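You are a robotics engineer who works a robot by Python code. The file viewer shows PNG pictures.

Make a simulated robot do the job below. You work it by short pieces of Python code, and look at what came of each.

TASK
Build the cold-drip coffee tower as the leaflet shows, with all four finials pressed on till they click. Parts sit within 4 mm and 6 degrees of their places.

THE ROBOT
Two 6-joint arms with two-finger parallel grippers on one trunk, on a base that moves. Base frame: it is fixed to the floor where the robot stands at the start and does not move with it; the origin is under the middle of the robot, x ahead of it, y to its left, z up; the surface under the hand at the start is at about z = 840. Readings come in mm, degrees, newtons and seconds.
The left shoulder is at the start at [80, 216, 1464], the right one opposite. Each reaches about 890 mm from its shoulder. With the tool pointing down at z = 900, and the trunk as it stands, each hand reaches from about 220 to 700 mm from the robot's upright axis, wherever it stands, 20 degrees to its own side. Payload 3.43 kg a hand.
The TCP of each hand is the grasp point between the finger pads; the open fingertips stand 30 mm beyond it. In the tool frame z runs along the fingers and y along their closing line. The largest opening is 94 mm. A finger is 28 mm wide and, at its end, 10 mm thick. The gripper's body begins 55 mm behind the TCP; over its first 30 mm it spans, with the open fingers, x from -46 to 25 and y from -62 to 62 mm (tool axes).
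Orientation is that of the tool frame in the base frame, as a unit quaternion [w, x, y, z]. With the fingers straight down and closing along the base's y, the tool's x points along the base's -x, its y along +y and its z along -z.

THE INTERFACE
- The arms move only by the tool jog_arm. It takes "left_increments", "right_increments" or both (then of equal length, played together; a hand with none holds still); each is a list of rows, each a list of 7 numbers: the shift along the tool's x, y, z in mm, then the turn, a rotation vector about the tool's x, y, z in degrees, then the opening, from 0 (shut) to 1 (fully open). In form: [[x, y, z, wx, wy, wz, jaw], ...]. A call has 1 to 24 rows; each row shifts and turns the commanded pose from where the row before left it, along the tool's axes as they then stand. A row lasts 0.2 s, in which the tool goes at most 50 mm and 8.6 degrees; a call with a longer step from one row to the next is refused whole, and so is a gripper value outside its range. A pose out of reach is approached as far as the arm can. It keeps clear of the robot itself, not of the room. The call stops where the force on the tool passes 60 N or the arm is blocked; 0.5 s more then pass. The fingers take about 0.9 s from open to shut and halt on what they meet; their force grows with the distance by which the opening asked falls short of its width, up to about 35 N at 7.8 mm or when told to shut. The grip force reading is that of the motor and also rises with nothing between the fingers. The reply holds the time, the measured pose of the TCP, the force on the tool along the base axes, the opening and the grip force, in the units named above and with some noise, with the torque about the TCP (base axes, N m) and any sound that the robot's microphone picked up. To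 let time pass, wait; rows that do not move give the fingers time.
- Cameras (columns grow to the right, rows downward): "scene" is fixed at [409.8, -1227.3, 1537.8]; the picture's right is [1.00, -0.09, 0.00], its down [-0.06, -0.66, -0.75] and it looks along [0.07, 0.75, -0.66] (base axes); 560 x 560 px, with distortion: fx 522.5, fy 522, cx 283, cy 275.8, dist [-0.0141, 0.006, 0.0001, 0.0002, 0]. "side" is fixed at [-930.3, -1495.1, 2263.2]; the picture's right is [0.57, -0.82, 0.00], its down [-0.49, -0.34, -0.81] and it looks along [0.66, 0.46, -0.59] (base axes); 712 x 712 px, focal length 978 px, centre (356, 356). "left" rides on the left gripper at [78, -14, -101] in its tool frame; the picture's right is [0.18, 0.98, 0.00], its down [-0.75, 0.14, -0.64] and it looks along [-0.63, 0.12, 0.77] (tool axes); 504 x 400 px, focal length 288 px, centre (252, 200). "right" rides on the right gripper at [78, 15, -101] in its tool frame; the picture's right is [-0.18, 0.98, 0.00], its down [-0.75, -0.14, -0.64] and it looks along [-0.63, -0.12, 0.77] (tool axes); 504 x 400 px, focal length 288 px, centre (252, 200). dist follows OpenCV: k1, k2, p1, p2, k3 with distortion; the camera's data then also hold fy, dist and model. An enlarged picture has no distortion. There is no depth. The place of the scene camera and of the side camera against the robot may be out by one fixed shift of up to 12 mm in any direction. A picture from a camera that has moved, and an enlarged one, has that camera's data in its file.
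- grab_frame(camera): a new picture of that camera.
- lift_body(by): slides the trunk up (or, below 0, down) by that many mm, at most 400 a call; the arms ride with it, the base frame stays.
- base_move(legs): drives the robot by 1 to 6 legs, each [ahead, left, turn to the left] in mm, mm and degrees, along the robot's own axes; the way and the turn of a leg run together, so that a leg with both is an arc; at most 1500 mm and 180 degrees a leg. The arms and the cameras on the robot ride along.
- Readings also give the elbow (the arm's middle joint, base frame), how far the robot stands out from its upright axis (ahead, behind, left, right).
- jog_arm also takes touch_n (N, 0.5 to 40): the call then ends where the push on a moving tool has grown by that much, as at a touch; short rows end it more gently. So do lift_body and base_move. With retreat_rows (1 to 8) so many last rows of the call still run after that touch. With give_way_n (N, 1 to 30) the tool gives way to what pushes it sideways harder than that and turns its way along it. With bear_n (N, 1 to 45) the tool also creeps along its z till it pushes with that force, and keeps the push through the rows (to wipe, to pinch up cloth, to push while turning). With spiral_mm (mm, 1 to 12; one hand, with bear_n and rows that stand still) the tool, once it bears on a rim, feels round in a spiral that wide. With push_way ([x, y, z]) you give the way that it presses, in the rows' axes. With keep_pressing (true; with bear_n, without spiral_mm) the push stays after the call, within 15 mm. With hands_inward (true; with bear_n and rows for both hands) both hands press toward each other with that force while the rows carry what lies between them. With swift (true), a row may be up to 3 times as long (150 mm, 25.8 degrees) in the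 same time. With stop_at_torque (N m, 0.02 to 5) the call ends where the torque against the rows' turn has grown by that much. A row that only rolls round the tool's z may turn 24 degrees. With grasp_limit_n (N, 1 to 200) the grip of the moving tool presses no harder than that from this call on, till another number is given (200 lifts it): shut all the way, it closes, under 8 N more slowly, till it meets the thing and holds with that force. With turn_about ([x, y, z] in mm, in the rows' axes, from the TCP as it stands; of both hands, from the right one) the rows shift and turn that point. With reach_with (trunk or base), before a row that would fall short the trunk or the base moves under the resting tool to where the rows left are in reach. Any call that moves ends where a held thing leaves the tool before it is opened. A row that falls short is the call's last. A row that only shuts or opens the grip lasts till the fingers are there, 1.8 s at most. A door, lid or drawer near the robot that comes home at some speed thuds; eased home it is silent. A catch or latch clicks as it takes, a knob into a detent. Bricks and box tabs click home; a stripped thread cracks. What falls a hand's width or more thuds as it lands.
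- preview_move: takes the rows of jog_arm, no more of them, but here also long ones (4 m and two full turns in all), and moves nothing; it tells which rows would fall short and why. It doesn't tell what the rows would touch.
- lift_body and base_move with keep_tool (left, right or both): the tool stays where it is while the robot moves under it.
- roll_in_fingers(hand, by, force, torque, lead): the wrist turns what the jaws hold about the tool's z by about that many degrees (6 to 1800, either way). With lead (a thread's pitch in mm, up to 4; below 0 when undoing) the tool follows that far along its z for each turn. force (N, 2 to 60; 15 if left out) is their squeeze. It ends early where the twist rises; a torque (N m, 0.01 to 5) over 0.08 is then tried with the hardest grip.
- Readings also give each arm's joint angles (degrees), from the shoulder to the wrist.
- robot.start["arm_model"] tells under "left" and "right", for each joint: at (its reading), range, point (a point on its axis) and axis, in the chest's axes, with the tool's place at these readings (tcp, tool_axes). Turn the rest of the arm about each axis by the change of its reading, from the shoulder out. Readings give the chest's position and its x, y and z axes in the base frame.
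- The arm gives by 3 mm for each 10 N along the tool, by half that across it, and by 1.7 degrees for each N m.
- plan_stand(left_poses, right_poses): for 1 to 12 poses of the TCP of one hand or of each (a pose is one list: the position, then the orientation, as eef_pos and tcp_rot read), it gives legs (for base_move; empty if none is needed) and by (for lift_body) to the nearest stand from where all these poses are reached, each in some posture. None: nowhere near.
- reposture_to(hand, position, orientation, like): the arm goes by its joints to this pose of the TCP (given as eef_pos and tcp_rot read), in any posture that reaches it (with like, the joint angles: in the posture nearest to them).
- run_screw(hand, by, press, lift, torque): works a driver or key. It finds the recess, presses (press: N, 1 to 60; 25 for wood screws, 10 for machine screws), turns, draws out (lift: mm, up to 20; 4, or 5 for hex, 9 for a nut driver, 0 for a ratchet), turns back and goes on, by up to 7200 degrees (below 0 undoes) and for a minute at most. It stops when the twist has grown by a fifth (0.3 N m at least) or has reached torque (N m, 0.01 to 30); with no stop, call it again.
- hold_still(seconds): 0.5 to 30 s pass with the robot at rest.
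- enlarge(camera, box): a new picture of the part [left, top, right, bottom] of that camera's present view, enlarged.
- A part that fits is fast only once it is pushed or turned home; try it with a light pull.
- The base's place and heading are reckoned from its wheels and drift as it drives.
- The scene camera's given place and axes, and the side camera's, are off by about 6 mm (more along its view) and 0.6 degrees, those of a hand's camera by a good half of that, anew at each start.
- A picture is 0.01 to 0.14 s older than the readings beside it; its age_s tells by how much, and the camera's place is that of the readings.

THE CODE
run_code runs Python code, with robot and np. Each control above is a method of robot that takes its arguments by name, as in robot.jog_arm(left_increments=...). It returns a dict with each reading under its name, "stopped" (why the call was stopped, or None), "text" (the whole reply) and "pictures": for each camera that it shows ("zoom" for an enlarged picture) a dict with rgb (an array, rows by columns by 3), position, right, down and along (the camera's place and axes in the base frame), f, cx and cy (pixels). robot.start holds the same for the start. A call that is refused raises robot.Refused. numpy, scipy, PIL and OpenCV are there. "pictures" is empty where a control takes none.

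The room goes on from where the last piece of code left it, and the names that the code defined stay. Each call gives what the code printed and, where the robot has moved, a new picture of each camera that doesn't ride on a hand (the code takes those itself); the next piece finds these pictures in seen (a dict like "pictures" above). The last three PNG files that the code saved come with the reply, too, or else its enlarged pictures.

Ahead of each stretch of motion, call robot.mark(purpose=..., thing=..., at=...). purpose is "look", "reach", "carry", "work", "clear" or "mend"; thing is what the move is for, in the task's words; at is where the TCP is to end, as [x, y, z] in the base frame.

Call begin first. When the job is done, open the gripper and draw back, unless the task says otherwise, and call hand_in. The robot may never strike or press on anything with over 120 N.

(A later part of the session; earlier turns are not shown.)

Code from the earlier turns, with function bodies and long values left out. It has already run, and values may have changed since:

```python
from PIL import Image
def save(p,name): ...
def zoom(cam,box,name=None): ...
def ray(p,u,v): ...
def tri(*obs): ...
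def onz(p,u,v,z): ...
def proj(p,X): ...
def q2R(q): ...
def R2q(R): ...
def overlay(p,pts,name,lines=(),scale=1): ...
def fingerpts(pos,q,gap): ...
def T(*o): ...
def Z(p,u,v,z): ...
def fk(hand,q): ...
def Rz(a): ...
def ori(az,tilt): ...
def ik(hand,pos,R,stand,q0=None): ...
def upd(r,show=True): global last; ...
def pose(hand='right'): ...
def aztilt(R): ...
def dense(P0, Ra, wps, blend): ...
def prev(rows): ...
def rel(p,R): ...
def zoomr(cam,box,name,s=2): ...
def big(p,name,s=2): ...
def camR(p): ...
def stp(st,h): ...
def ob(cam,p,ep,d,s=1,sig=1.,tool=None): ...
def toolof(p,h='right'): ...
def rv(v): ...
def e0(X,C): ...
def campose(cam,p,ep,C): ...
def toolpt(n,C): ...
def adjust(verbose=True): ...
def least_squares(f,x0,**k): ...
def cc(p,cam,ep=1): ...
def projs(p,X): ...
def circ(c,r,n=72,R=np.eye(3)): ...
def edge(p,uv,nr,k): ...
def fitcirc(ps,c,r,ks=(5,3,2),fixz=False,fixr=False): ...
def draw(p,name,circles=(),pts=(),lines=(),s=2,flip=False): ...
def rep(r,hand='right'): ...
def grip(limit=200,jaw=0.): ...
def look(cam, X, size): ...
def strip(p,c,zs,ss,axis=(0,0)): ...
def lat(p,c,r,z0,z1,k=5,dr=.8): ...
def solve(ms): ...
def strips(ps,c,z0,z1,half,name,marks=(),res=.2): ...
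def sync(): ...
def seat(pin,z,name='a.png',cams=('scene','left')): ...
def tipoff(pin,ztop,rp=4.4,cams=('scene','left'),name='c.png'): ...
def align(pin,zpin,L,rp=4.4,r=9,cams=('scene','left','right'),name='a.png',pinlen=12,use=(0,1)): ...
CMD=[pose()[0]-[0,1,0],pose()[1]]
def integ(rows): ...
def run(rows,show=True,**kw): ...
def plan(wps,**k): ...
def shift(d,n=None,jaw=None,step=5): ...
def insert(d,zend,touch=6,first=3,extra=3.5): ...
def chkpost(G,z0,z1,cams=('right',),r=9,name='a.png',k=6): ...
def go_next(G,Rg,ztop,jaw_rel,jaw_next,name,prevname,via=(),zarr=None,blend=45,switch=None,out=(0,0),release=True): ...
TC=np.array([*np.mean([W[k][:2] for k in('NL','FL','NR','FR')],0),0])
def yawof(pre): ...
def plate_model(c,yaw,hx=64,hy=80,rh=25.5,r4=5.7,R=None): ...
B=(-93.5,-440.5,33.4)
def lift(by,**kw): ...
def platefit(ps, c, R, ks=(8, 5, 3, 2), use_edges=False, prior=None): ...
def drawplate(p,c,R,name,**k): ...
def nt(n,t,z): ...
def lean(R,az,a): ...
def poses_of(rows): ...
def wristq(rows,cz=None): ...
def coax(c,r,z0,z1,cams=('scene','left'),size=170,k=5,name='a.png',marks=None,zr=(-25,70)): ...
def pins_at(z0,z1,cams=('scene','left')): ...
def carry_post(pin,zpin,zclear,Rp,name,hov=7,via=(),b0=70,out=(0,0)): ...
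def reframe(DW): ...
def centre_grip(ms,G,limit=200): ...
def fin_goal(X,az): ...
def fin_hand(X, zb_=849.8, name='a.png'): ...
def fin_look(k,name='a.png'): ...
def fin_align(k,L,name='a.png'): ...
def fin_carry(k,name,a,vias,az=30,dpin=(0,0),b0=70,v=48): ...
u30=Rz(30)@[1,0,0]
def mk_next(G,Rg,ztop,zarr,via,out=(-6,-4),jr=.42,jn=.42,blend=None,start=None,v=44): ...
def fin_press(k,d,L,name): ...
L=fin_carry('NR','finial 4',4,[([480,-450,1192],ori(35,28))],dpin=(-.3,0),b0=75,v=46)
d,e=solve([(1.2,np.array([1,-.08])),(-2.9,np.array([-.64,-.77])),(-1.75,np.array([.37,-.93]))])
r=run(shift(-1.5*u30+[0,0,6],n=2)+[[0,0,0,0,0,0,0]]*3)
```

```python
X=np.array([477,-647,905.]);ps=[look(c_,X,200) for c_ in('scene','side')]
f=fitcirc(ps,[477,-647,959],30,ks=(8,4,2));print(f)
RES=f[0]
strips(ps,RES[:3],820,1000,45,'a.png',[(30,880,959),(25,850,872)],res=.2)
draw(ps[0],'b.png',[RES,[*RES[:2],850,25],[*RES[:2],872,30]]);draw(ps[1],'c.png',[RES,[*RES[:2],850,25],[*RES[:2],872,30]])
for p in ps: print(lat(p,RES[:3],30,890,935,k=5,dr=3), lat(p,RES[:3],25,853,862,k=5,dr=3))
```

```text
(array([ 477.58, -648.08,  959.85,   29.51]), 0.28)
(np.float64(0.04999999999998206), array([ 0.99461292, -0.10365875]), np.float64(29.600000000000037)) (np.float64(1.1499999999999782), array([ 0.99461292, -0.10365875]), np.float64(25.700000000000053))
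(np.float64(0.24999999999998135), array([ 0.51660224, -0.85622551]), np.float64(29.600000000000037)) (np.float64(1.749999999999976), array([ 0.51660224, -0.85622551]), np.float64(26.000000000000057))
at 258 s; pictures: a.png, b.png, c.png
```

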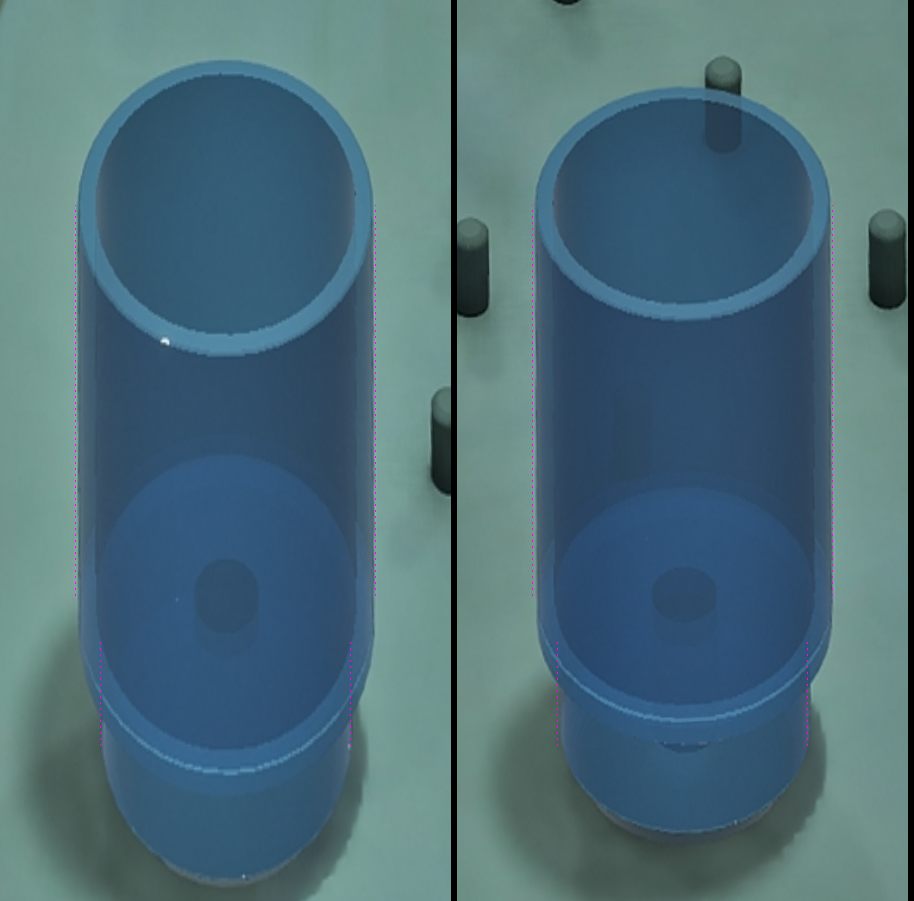

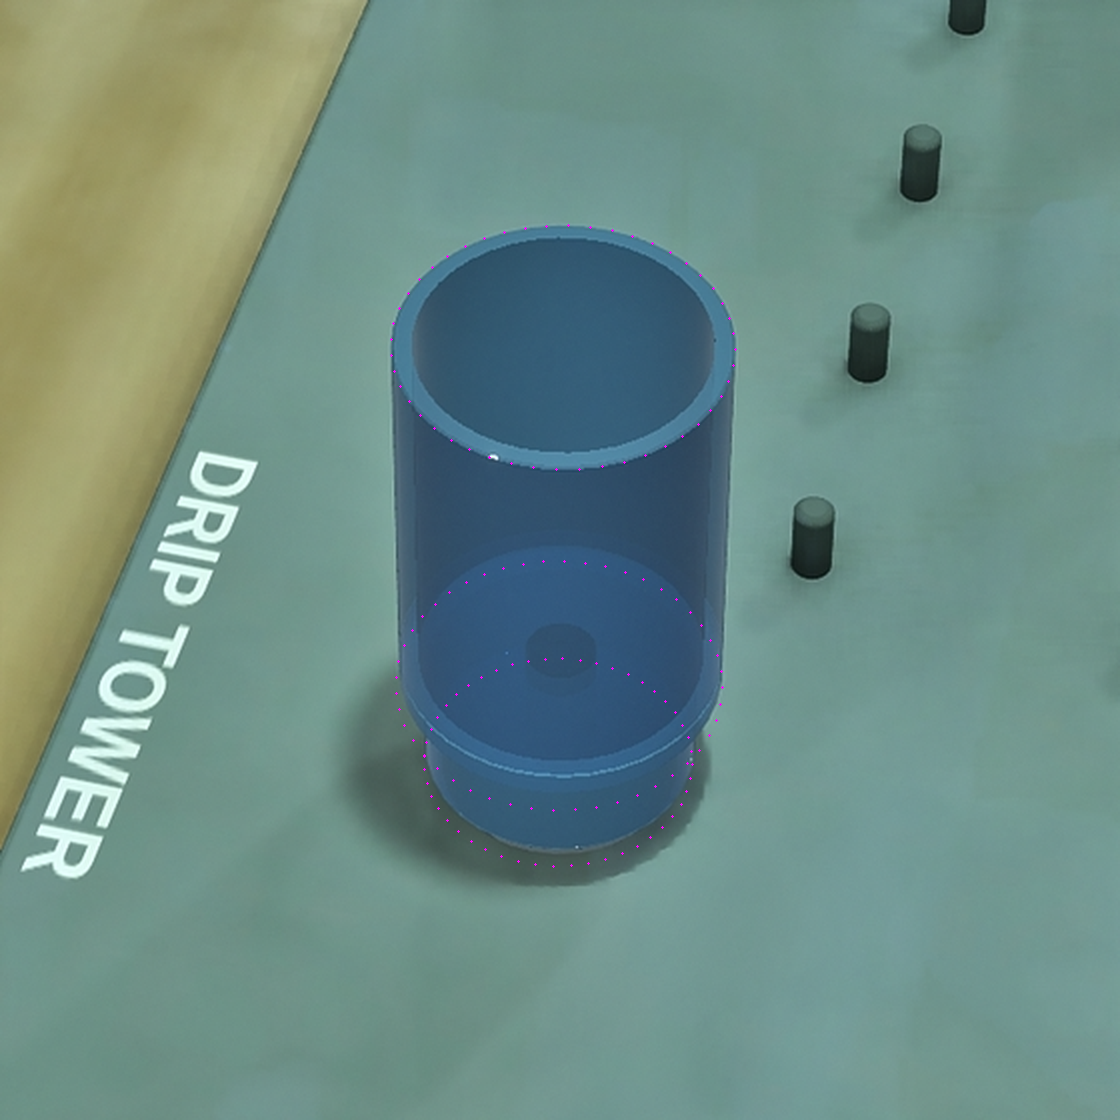

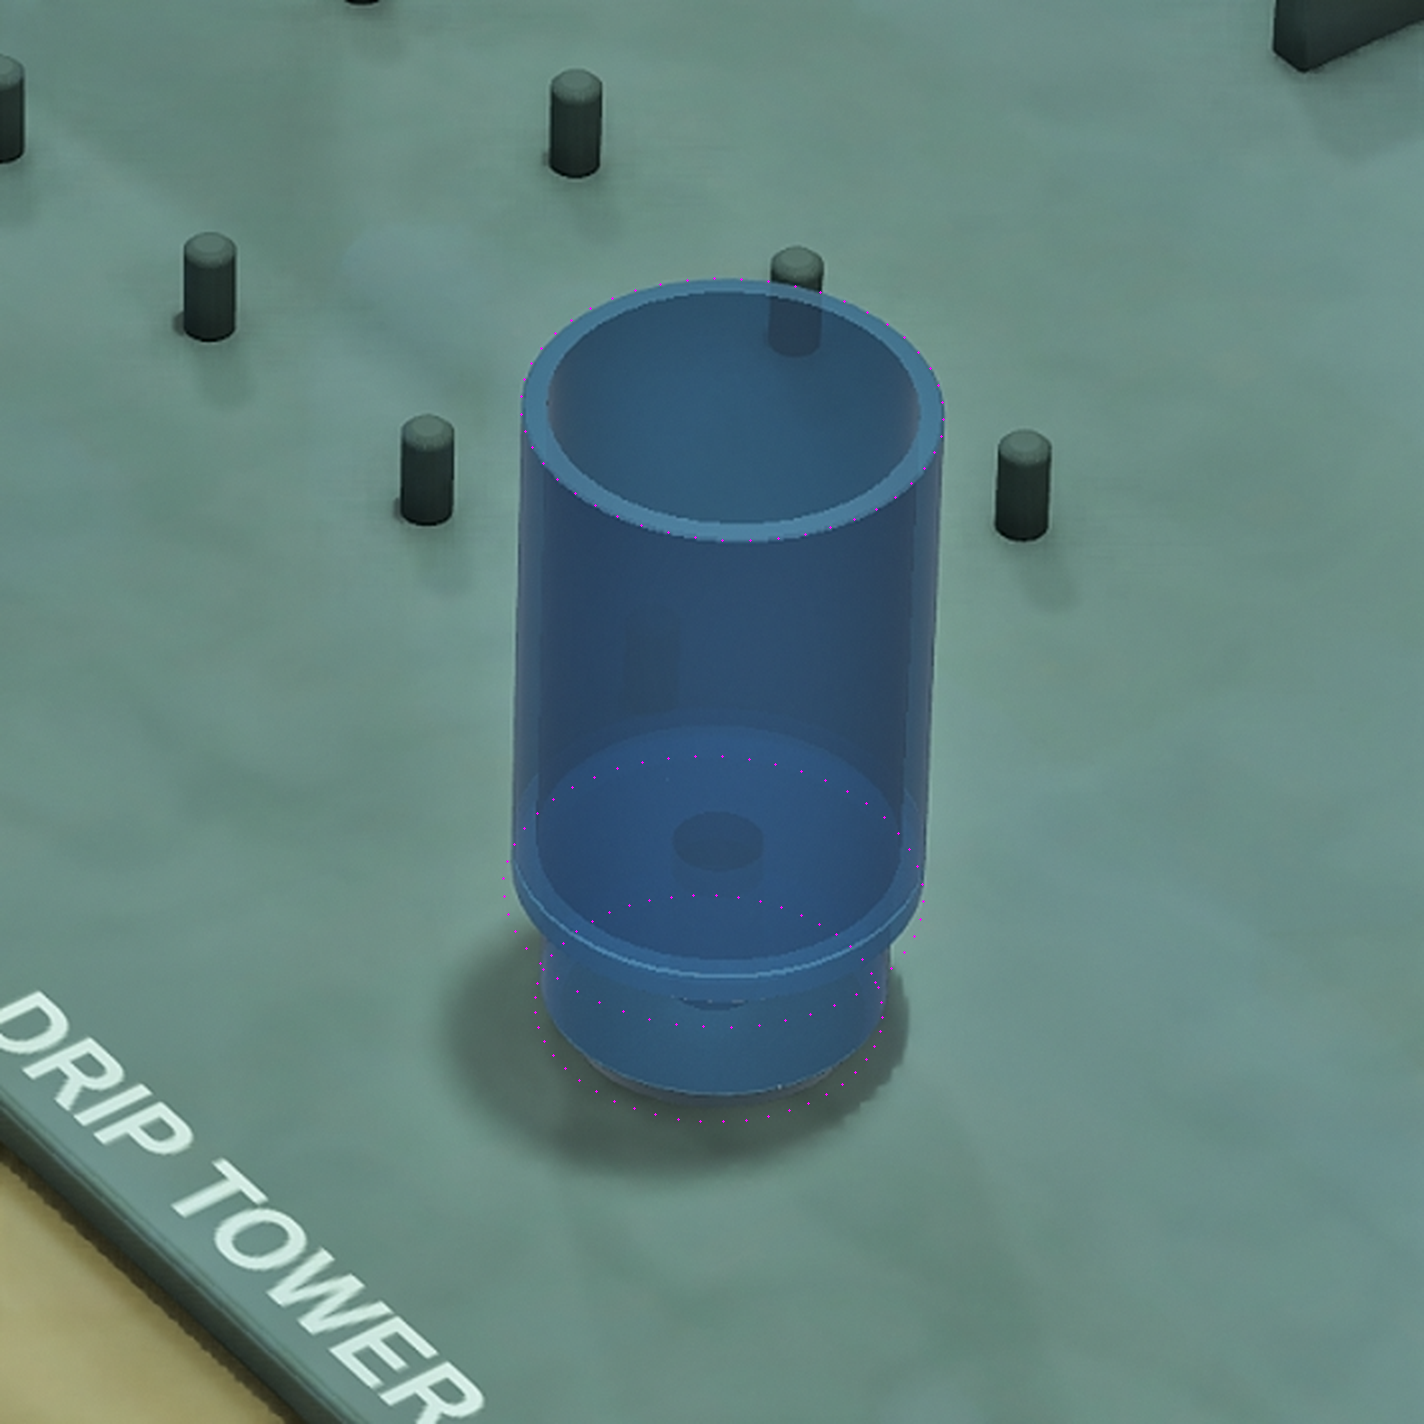

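```python
for az,t in((30,28),(30,32),(30,36),(20,32),(38,32)):
    Rg=ori(az,t);Gr=np.array([RES[0],RES[1],940.])
    print('---',az,t)
    for name,Pq in(('pick',Gr),('over',[TC[0]-10,TC[1]-90,1255]),('hover',[TC[0],TC[1],1245]),('seat',[TC[0],TC[1],1188])):
        try: print(name,ik('right',np.array(Pq,float),Rg,(*B,1502)))
        except Exception as e: print(name,e)
```

```text
--- 30 28
pick (array([ 55.,  -5.,   0.,  98.,  22., -76., -54.]), 0.0)
over (array([   2.,   28.,    0.,  115.,   -0., -115.,    1.]), 2.6)
hover (array([  -6.,   34.,    0.,  101.,   -5., -108.,    7.]), 0.0)
seat (array([  -6.,   29.,    0.,   99.,   -5., -100.,    8.]), 0.0)
--- 30 32
pick (array([ 57.,  -6.,   0.,  98.,  26., -74., -57.]), 0.0)
over (array([   2.,   26.,    0.,  118.,   -1., -112.,    1.]), 0.0)
hover (array([  -6.,   32.,    0.,  104.,   -5., -105.,    7.]), 0.0)
seat (array([ -6.,  27.,   0., 101.,  -5., -96.,   8.]), 0.0)
--- 30 36
pick (array([ 58.,  -7.,   0.,  98.,  31., -71., -60.]), 0.0)
over (array([   2.,   24.,    0.,  120.,   -1., -108.,    1.]), 0.0)
hover (array([  -7.,   30.,    0.,  106.,   -6., -101.,    7.]), 0.0)
seat (array([ -7.,  25.,   0., 103.,  -6., -92.,   8.]), 0.0)
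--- 20 32
pick (array([ 54.,  -8.,   0., 100.,  22., -69., -45.]), 0.0)
over (array([  -0.,   27.,    0.,  117.,   -8., -112.,    9.]), 0.0)
hover (array([  -9.,   33.,    0.,  103.,  -12., -105.,   16.]), 0.0)
seat (array([ -9.,  28.,   0., 100., -12., -97.,  17.]), 0.0)
--- 38 32
pick (array([ 58.,  -4.,   0.,  96.,  29., -78., -65.]), 0.0)
over (array([   5.,   26.,    0.,  117.,    5., -112.,   -6.]), 0.0)
hover (array([  -5.,   32.,    0.,  104.,    0., -104.,   -0.]), 0.0)
seat (array([ -5.,  27.,   0., 101.,   0., -96.,  -0.]), 0.0)
at 258 s; pictures: none, as the robot has not moved
```

```python
Rg=ori(22,34);G=np.array([RES[0],RES[1],940.])
P0=pose()[0].copy()
robot.mark(purpose='clear',thing='finial 4',at=[float(P0[0]-6),float(P0[1]-4),1205.])
run([[0,0,0,0,0,0,.42]]);CMD[0][2]=pose()[0][2]
rows=plan([([CMD[0][0]-6,CMD[0][1]-6,1208],None),([472,-400,1195],ori(27,31)),([G[0]-8,G[1]-3,1045],Rg),(G,Rg)],jaw=.42,blend=[22,80,50],v=46)
for i,r_ in enumerate(rows): r_[6]=.42 if i<4 else .95
for p_,r_ in zip(poses_of(rows),rows): print(p_[0].round(0),r_[6])
print(wristq(rows));prev(rows)
```

```text
t 258.7 stop None pos [ 486.63 -275.86 1163.28] az/tilt/roll [30.13 27.97 -0.14] F [0.1, 0.3, 0.0] T [0.0, -0.01, 0.0] gap 39.7 grip 0.1 chest 1502.1
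   meas-cmd [ 0.6 -0.7 -0.4]
[ 485. -276. 1171.] 0.42
[ 482. -280. 1192.] 0.42
[ 478. -307. 1205.] 0.42
[ 476. -351. 1199.] 0.42
[ 473. -394. 1188.] 0.95
[ 472. -436. 1172.] 0.95
[ 471. -475. 1150.] 0.95
[ 471. -513. 1127.] 0.95
[ 471. -551. 1105.] 0.95
[ 470. -590. 1082.] 0.95
[ 470. -626. 1057.] 0.95
[ 472. -647. 1020.] 0.95
[ 474. -649.  986.] 0.95
[ 476. -649.  961.] 0.95
[ 477. -648.  946.] 0.95
[ 478. -648.  940.] 0.95
[(-104, 0.0), (-108, 0.0), (-111, 0.0), (-110, 0.0), (-108, 0.0), (-105, 0.0), (-101, 0.0), (-97, 0.0), (-93, 0.0), (-89, 0.0), (-86, 0.0), (-81, 0.0), (-75, 0.0), (-71, 0.0), (-69, 0.0), (-68, 0.0)]
16 rows: every row is in reach
at 259 s; pictures: scene, side
```

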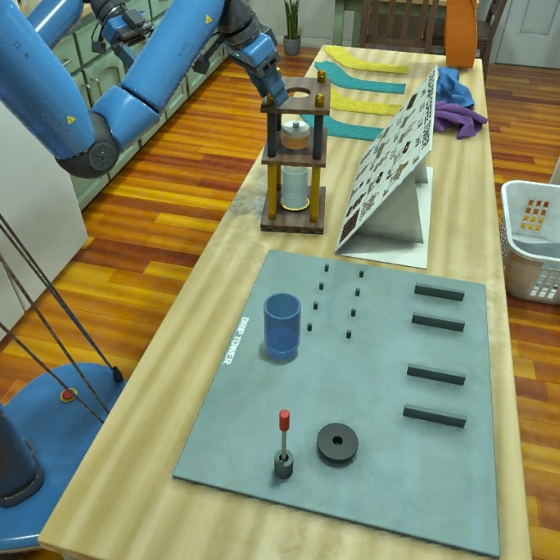

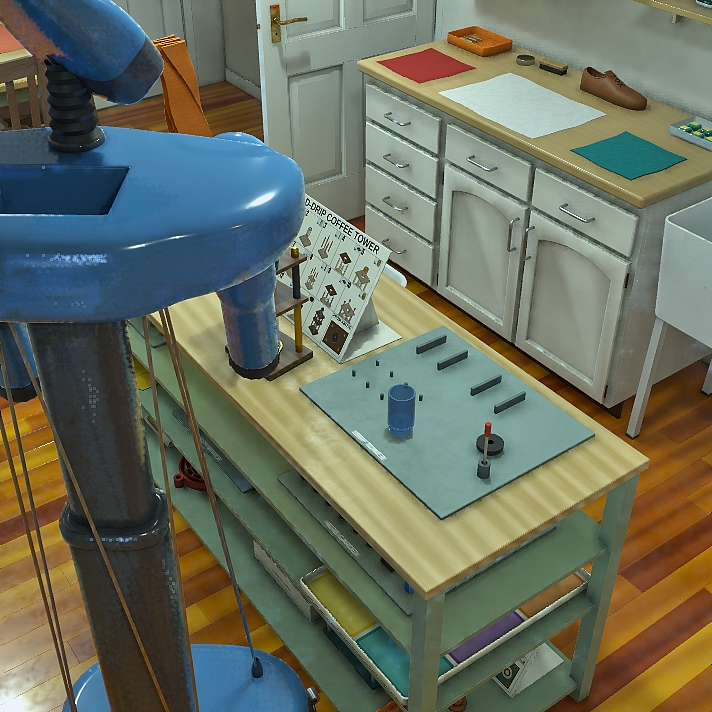

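```python
H=np.array([G[0]-5,G[1]-2,1008.])
rows=plan([([CMD[0][0]-6,CMD[0][1]-5,1213],None),([472,-400,1198],ori(27,31)),([G[0]-8,G[1]-3,1050],Rg),(H,Rg)],jaw=.42,blend=[22,80,40],v=46)
for i,r_ in enumerate(rows): r_[6]=.42 if i<4 else .95
if 'every row' in prev(rows):
    robot.mark(purpose='reach',thing='blue reservoir',at=[float(x) for x in G]);run(rows)
    kr=look('right',[RES[0],RES[1],940],160)
    f=fitcirc([kr],RES[:3],29.5,ks=(14,6,3),fixz=True,fixr=True);print(f)
    draw(kr,'a.png',[f[0],RES],flip=True)
```

```text
15 rows: every row is in reach
t 262.1 stop None pos [ 471.54 -649.8  1008.89] az/tilt/roll [22.01 33.96 -0.09] F [-0.1, -0.1, 1.0] T [-0.01, 0.02, 0.01] gap 89.8 grip 0.0 chest 1502.1
   meas-cmd [-1.   0.3  0.9]
(array([ 475.42, -649.7 ,  959.85,   29.  ]), 0.2)
at 262 s; pictures: scene, side, a.png
```

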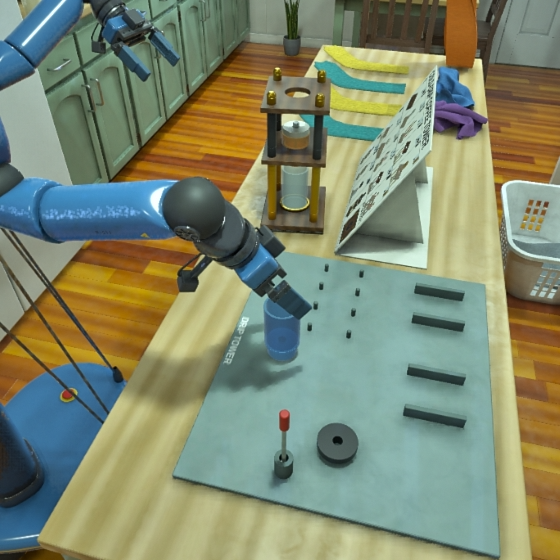

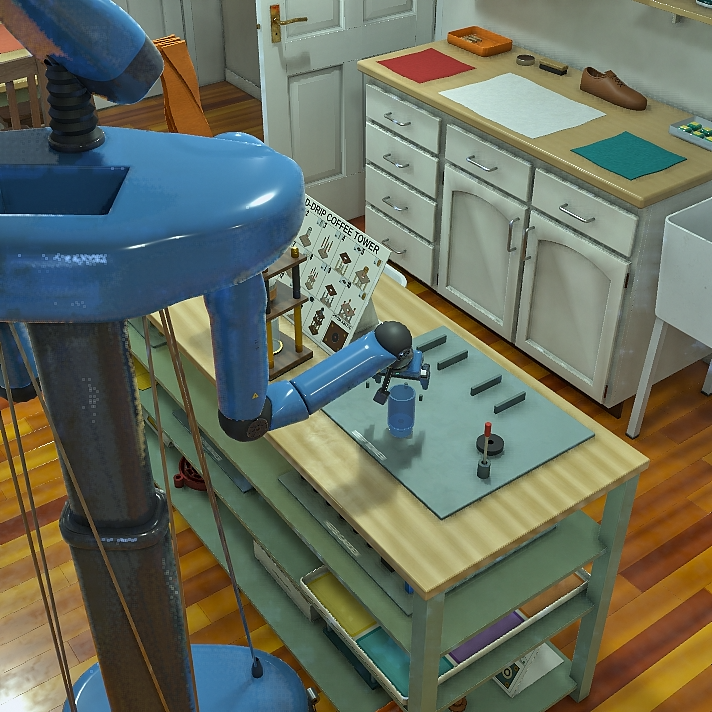

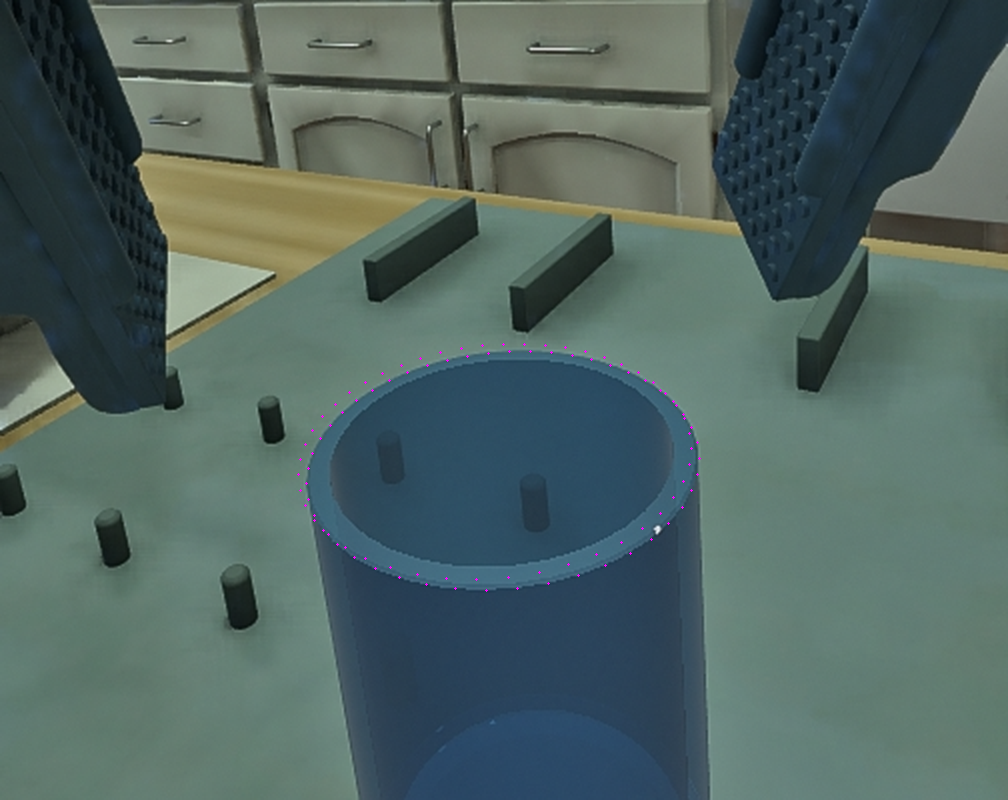

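```python
RC=np.array([476.5,-649.0]);G=np.array([*(RC-3*(Rz(22)@[1,0,0])[:2]),940.])
rows=plan([(G,Rg)],jaw=.95,v=30)
robot.mark(purpose='reach',thing='blue reservoir',at=[float(x) for x in G]);run(rows)
ps=[look(c_,[*RC,930],170) for c_ in('scene','side','right')]
m=lat(ps[2],np.array([*RC,930]),29.5,900,925,k=6,dr=1);print(m)
f=fitcirc([ps[2]],[*RC,959.85],29.5,ks=(14,6,3),fixz=False,fixr=True);print(f)
P,R_=pose();print('in hand',(Rz(-22)@(f[0][:3]-P)).round(1),(Rz(-22)@(np.array([*(RC+m[0]*m[1]),940])-P)).round(1))
draw(ps[2],'a.png',[f[0]],flip=True);draw(ps[0],'b.png',[RES]);
```

```text
t 263.4 stop None pos [ 474.96 -650.74  939.35] az/tilt/roll [22.03 33.95 -0.07] F [0.4, -0.3, 0.1] T [-0.01, 0.03, 0.03] gap 89.8 grip 0.1 chest 1502.1
   meas-cmd [ 1.2 -0.6 -0.7]
(np.float64(-0.5000000000000195), array([ 0.26109626, -0.96531277]), np.float64(29.90000000000002))
(array([ 468.69, -656.01,  961.4 ,   29.5 ]), 1.21)
in hand [-7.8 -2.5 22. ] [2.1 1.5 0.6]
at 263 s; pictures: scene, side, a.png, b.png
```

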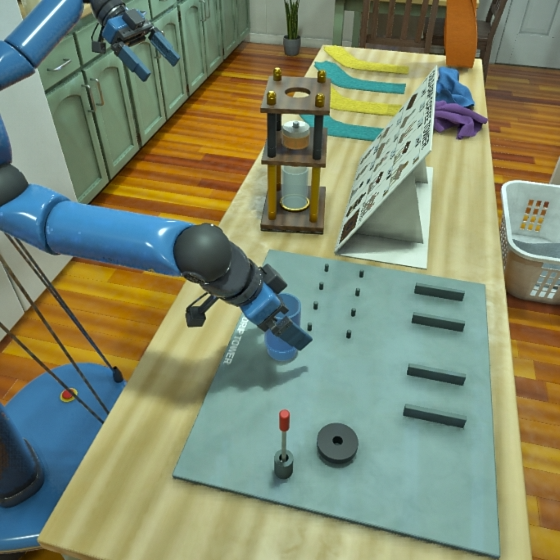

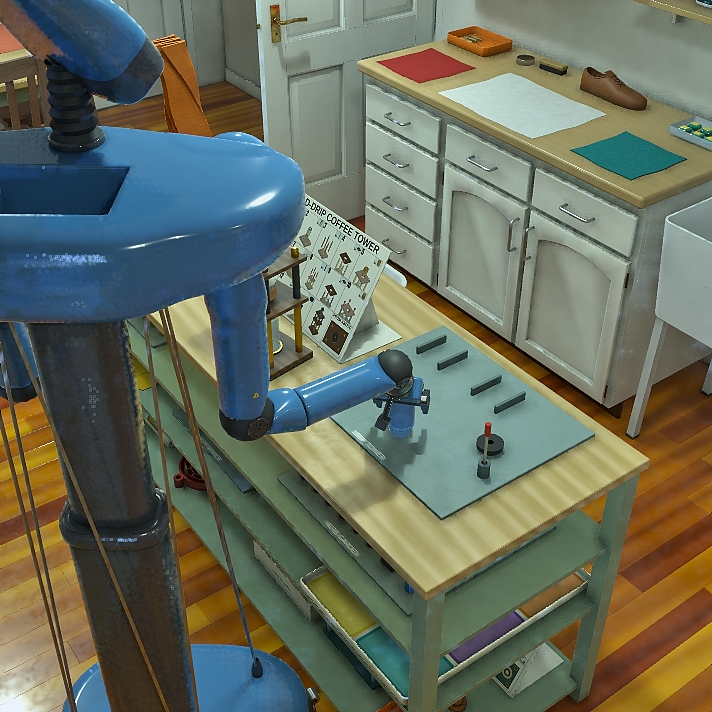

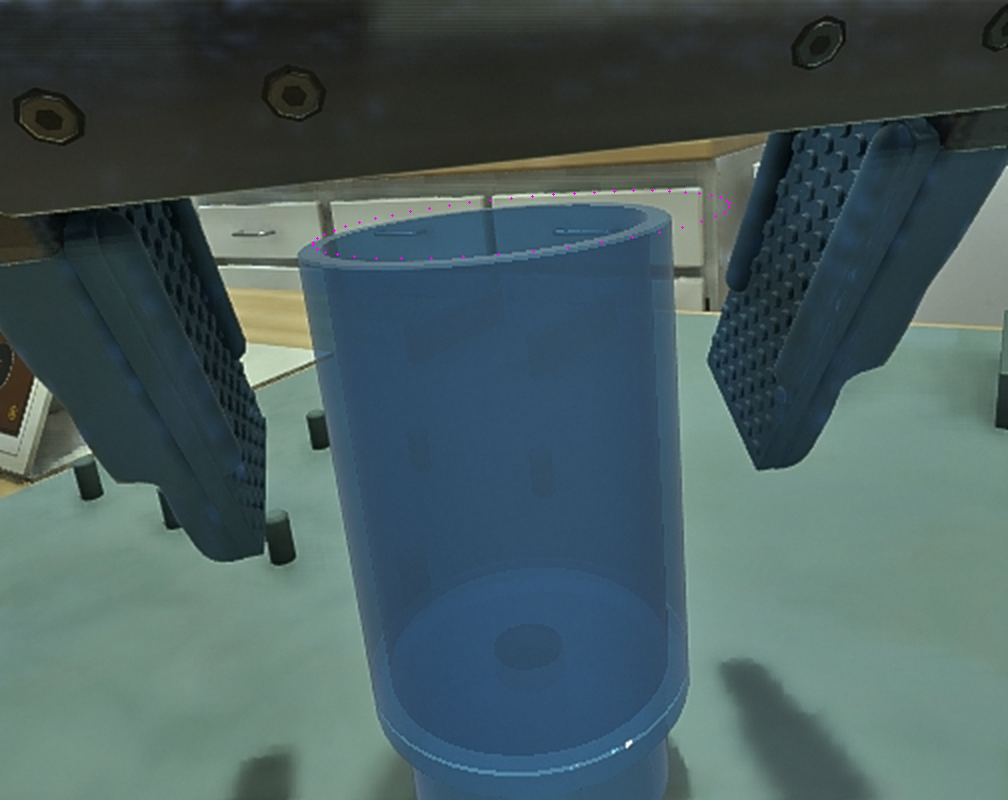

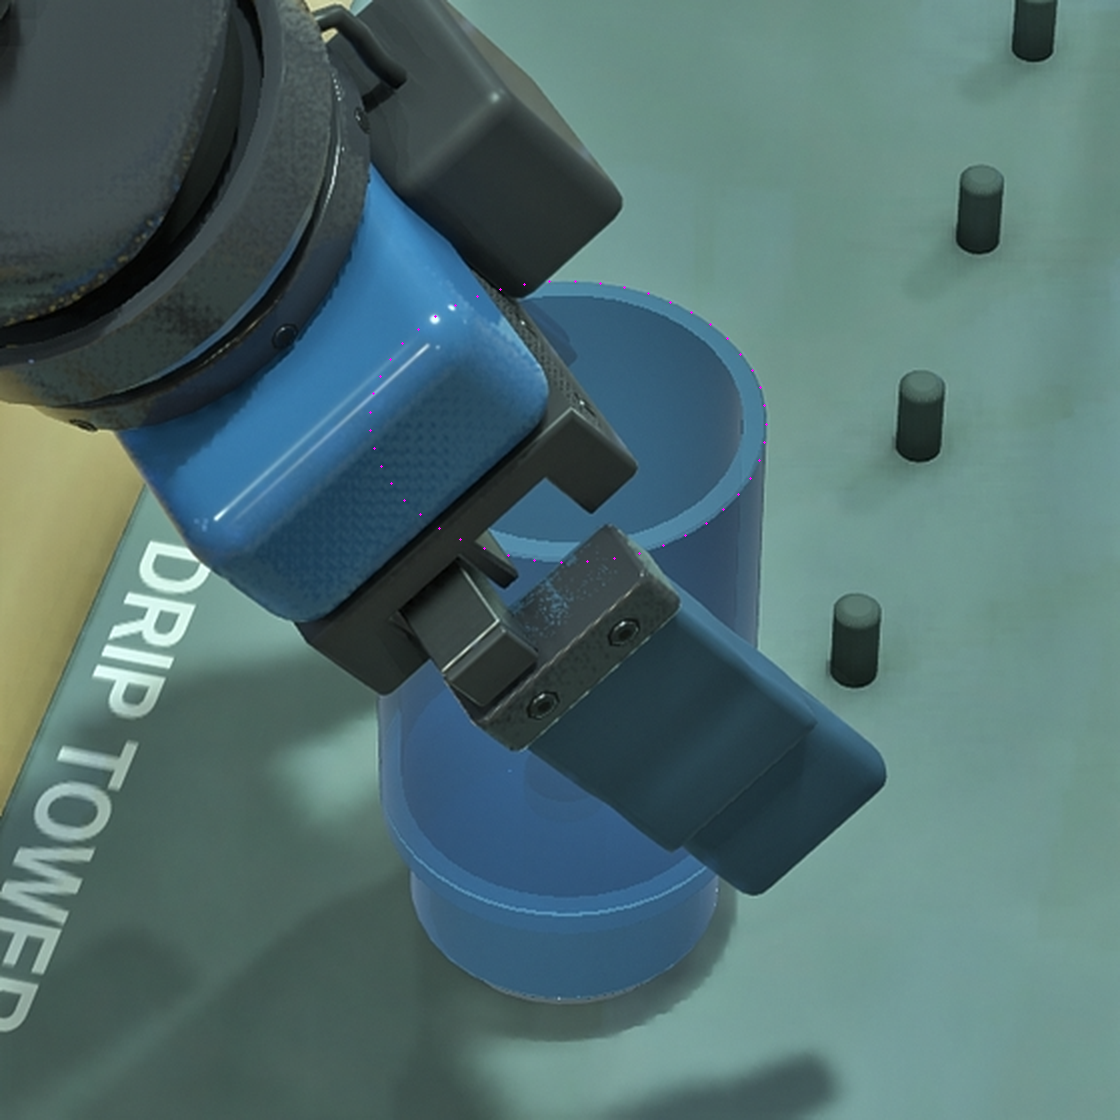

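```python
r=run(shift(Rz(22)@[0,1.2,0],n=1,jaw=.8)+[[0,0,0,0,0,0,0.]],grasp_limit_n=25)
ps=[look(c_,[*RC,915],170) for c_ in('scene','side','right')]
for p in ps: print([np.round(lat(p,np.array([*RC,0]),29.5,a,b,k=5,dr=.8)[0],2) for a,b in((885,897),(900,915),(940,955))])
strips(ps,np.array([*RC,0]),835,985,40,'a.png',[(29.5,878,960),(24.5,855,876)],res=.2)
```

```text
t 265.3 stop None pos [ 474.72 -650.02  939.9 ] az/tilt/roll [21.89 33.97 -0.21] F [-0.7, -0.2, 0.0] T [-0.02, 0.0, 0.02] gap 62.7 grip 20.7 chest 1502.1
   meas-cmd [ 1.1 -0.9  0.1]
[np.float64(0.85), np.float64(2.75), np.float64(1.8)]
[np.float64(0.35), np.float64(1.0), np.float64(3.65)]
[np.float64(0.45), np.float64(0.45), np.float64(0.5)]
at 265 s; pictures: scene, side, a.png
```

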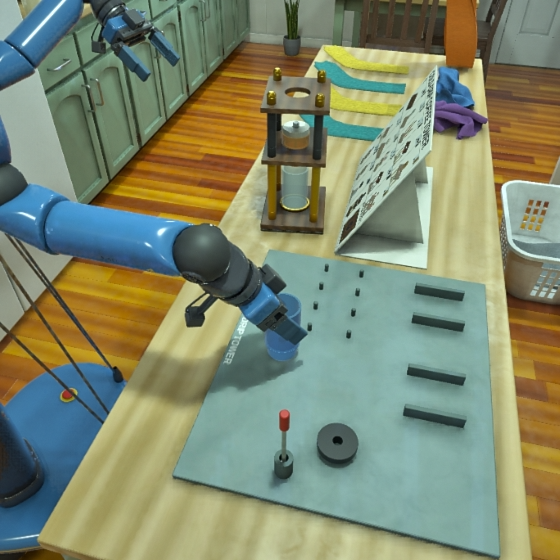

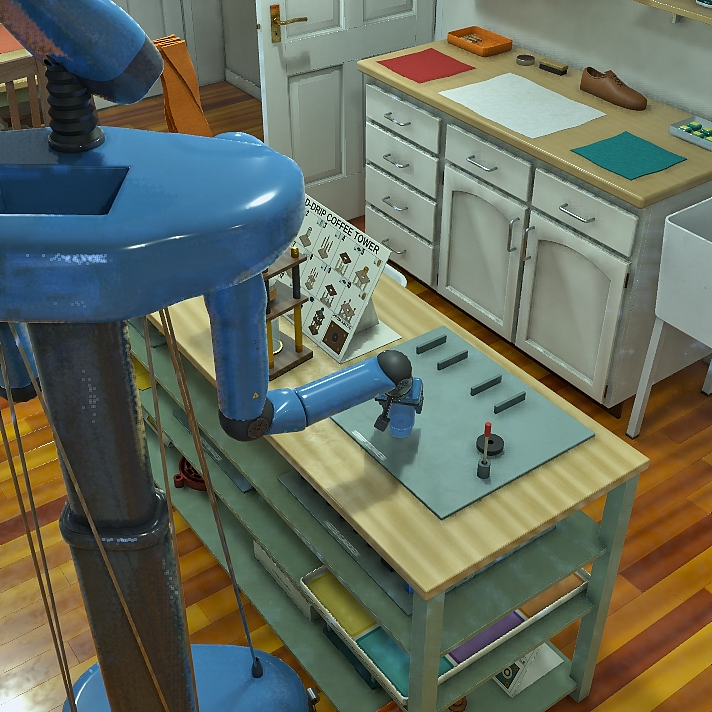

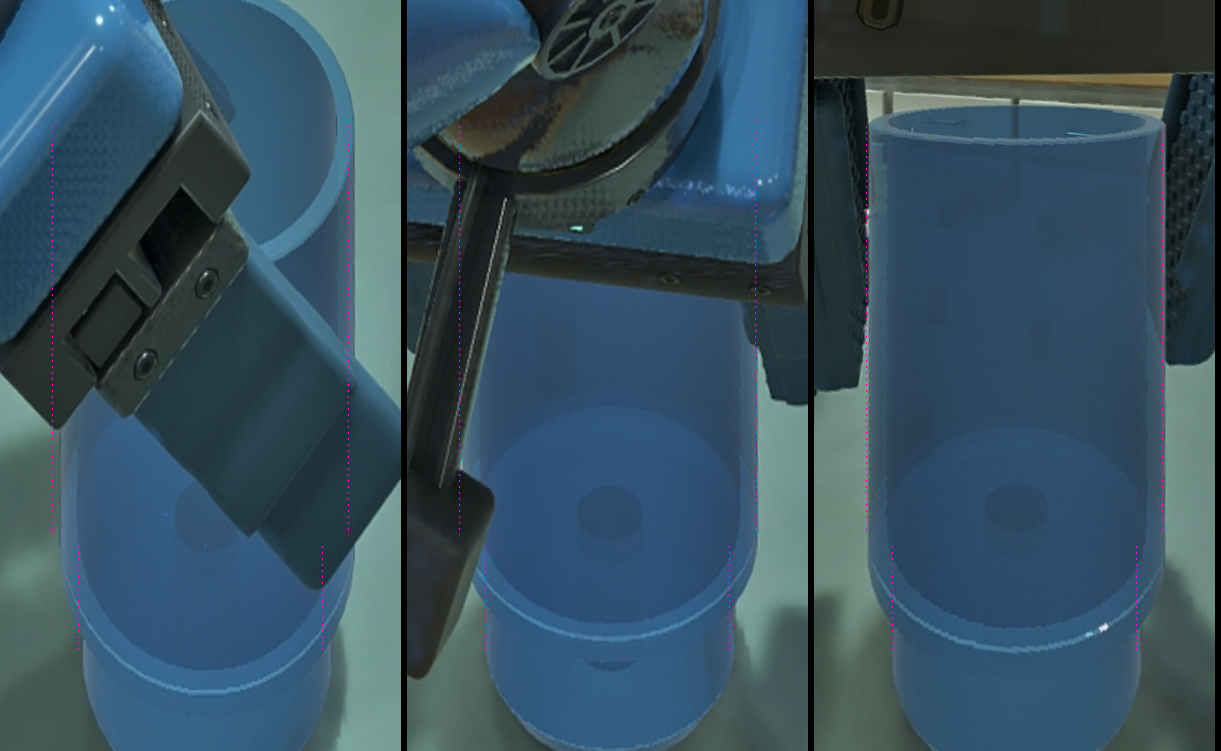

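```python
r=upd(robot.hold_still(seconds=.6),False);rep(r);sync()
kr=look('right',[*RC,935],110);Image.fromarray(kr['rgb']).rotate(180).resize((1008,800),Image.LANCZOS).save('a.png')
```

```text
t 265.9 stop None pos [ 474.6 -649.6  939.2] az/tilt/roll [21.85 33.94 -0.28] F [-0.1, 1.0, 0.6] T [-0.01, -0.01, -0.03] gap 62.7 grip 21.0 chest 1502.1
at 266 s; pictures: scene, side, a.png
```

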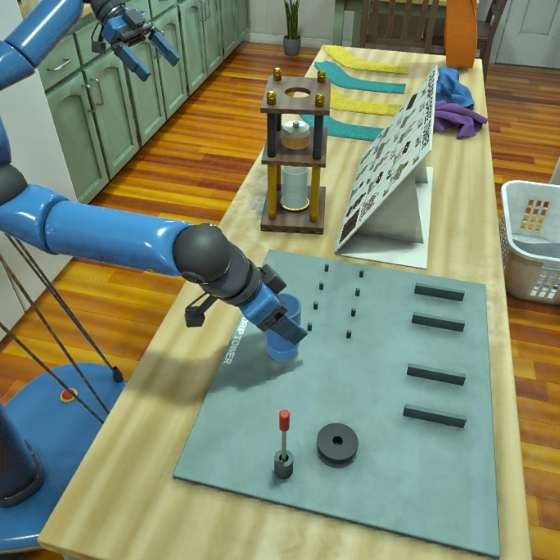

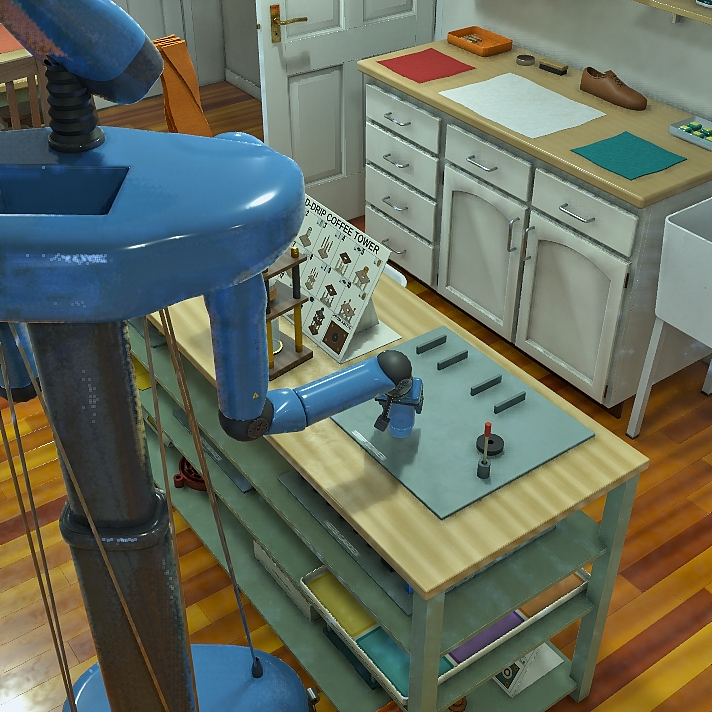

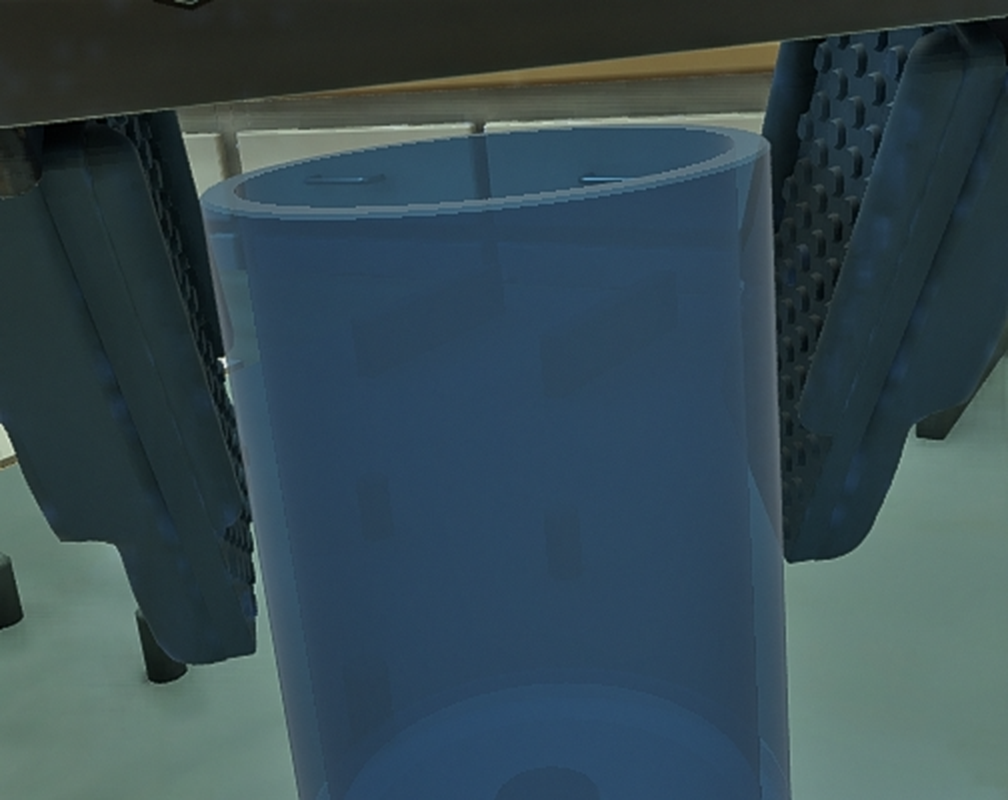

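```python
Lr=939.6-850;Rp=ori(30,34);P0=CMD[0].copy()
tgt=np.array([TC[0],TC[1],1125.6+7+Lr])-3.2*u30
rows=plan([(P0+[0,0,75],None),([522,-410,1252],ori(28,34)),(tgt+[0,0,34],Rp),(tgt,Rp)],jaw=0,blend=[50,70,24],v=42)
for p_ in poses_of(rows): print(p_[0].round(0),'bottom',round(p_[0][2]-Lr))
print(wristq(rows))
ok='every row' in prev(rows)
```

```text
[ 474. -649.  948.] bottom 858
[ 474. -649.  968.] bottom 879
[ 475. -644. 1001.] bottom 911
[ 479. -626. 1036.] bottom 946
[ 484. -599. 1065.] bottom 975
[ 490. -571. 1092.] bottom 1003
[ 495. -543. 1120.] bottom 1031
[ 501. -515. 1148.] bottom 1058
[ 507. -487. 1176.] bottom 1086
[ 512. -459. 1204.] bottom 1114
[ 518. -428. 1228.] bottom 1139
[ 524. -392. 1245.] bottom 1155
[ 529. -354. 1253.] bottom 1163
[ 534. -314. 1254.] bottom 1165
[ 538. -275. 1255.] bottom 1165
[ 542. -242. 1256.] bottom 1166
[ 545. -224. 1243.] bottom 1153
[ 545. -223. 1228.] bottom 1138
[ 545. -223. 1222.] bottom 1133
[(-69, 0.0), (-73, 0.0), (-78, 0.0), (-83, 0.0), (-86, 0.0), (-90, 0.0), (-94, 0.0), (-98, 0.0), (-103, 0.0), (-108, 0.0), (-111, 0.0), (-113, 0.0), (-112, 0.0), (-110, 0.0), (-108, 0.0), (-106, 0.0), (-103, 0.0), (-101, 0.0), (-100, 0.0)]
19 rows: every row is in reach
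at 266 s; pictures: scene, side
```

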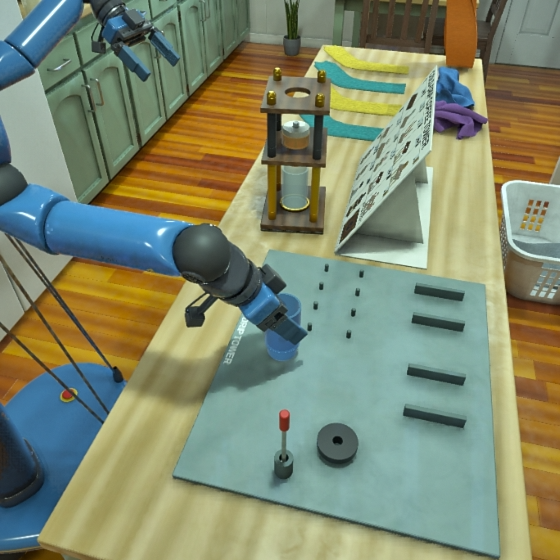

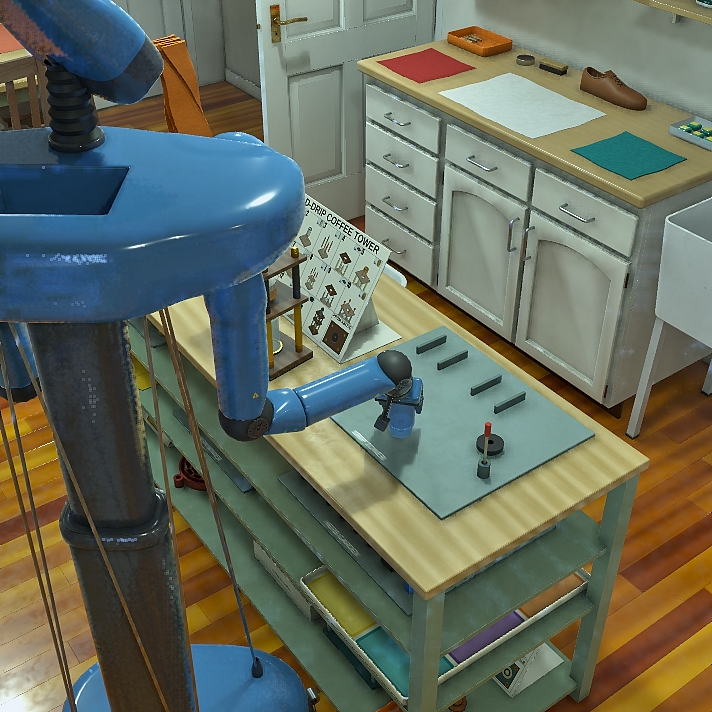

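```python
robot.mark(purpose='carry',thing='blue reservoir',at=[float(tgt[0]),float(tgt[1]),float(1125.6-27+Lr)])
r=run(rows)
c0=np.array([TC[0],TC[1],0.]);zb_=pose()[0][2]-Lr
ps=[look(c_,[TC[0],TC[1],1160],170) for c_ in('scene','left','right')]
for p in ps: print('spigot',np.round(lat(p,c0,24.5,zb_+7,zb_+18,k=6,dr=.6)[::2],2),'body',np.round(lat(p,c0,29.5,zb_+32,zb_+50,k=6,dr=.6)[::2],2),np.round(lat(p,c0,29.5,zb_+95,zb_+108,k=6,dr=.6)[::2],2),lat(p,c0,29.5,zb_+32,zb_+50)[1].round(2))
strips(ps,c0,1090,zb_+125,40,'a.png',[(29.5,zb_+27,zb_+110),(24.5,zb_+5,zb_+26),(25.8,1120,1127)],res=.2)
fs=fitcirc([ps[0]],[TC[0],TC[1],1125.6],25.8,ks=(6,3,2),fixz=True,fixr=True);fr=fitcirc([ps[2]],[TC[0],TC[1],1125.6],25.8,ks=(8,4,2),fixz=True,fixr=True);print(fs,fr)
draw(ps[0],'b.png',[fs[0]]);draw(ps[2],'c.png',[fr[0]],flip=True)
```

```text
t 270.1 stop None pos [ 544.94 -221.61 1221.91] az/tilt/roll [30.   33.83  0.07] F [0.5, 0.5, -2.1] T [-0.03, 0.01, 0.0] gap 62.7 grip 20.5 chest 1502.1
   meas-cmd [ 0.2  1.1 -0.3]
spigot [ 1.3 24.2] body [ 0.85 29.4 ] [ 0.4 29.4] [ 0.99 -0.13]
spigot [-3.7 25. ] body [-3.  29.1] [-3.15 29.8 ] [-0.51 -0.86]
spigot [-1.45 25.1 ] body [-1.25 29.7 ] [-0.95 30.  ] [ 0.38 -0.93]
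(array([ 547.3 , -222.24, 1125.6 ,   25.8 ]), 0.27) (array([ 547.11, -221.84, 1125.6 ,   25.8 ]), 0.56)
at 270 s; pictures: scene, side, a.png, b.png, c.png
```

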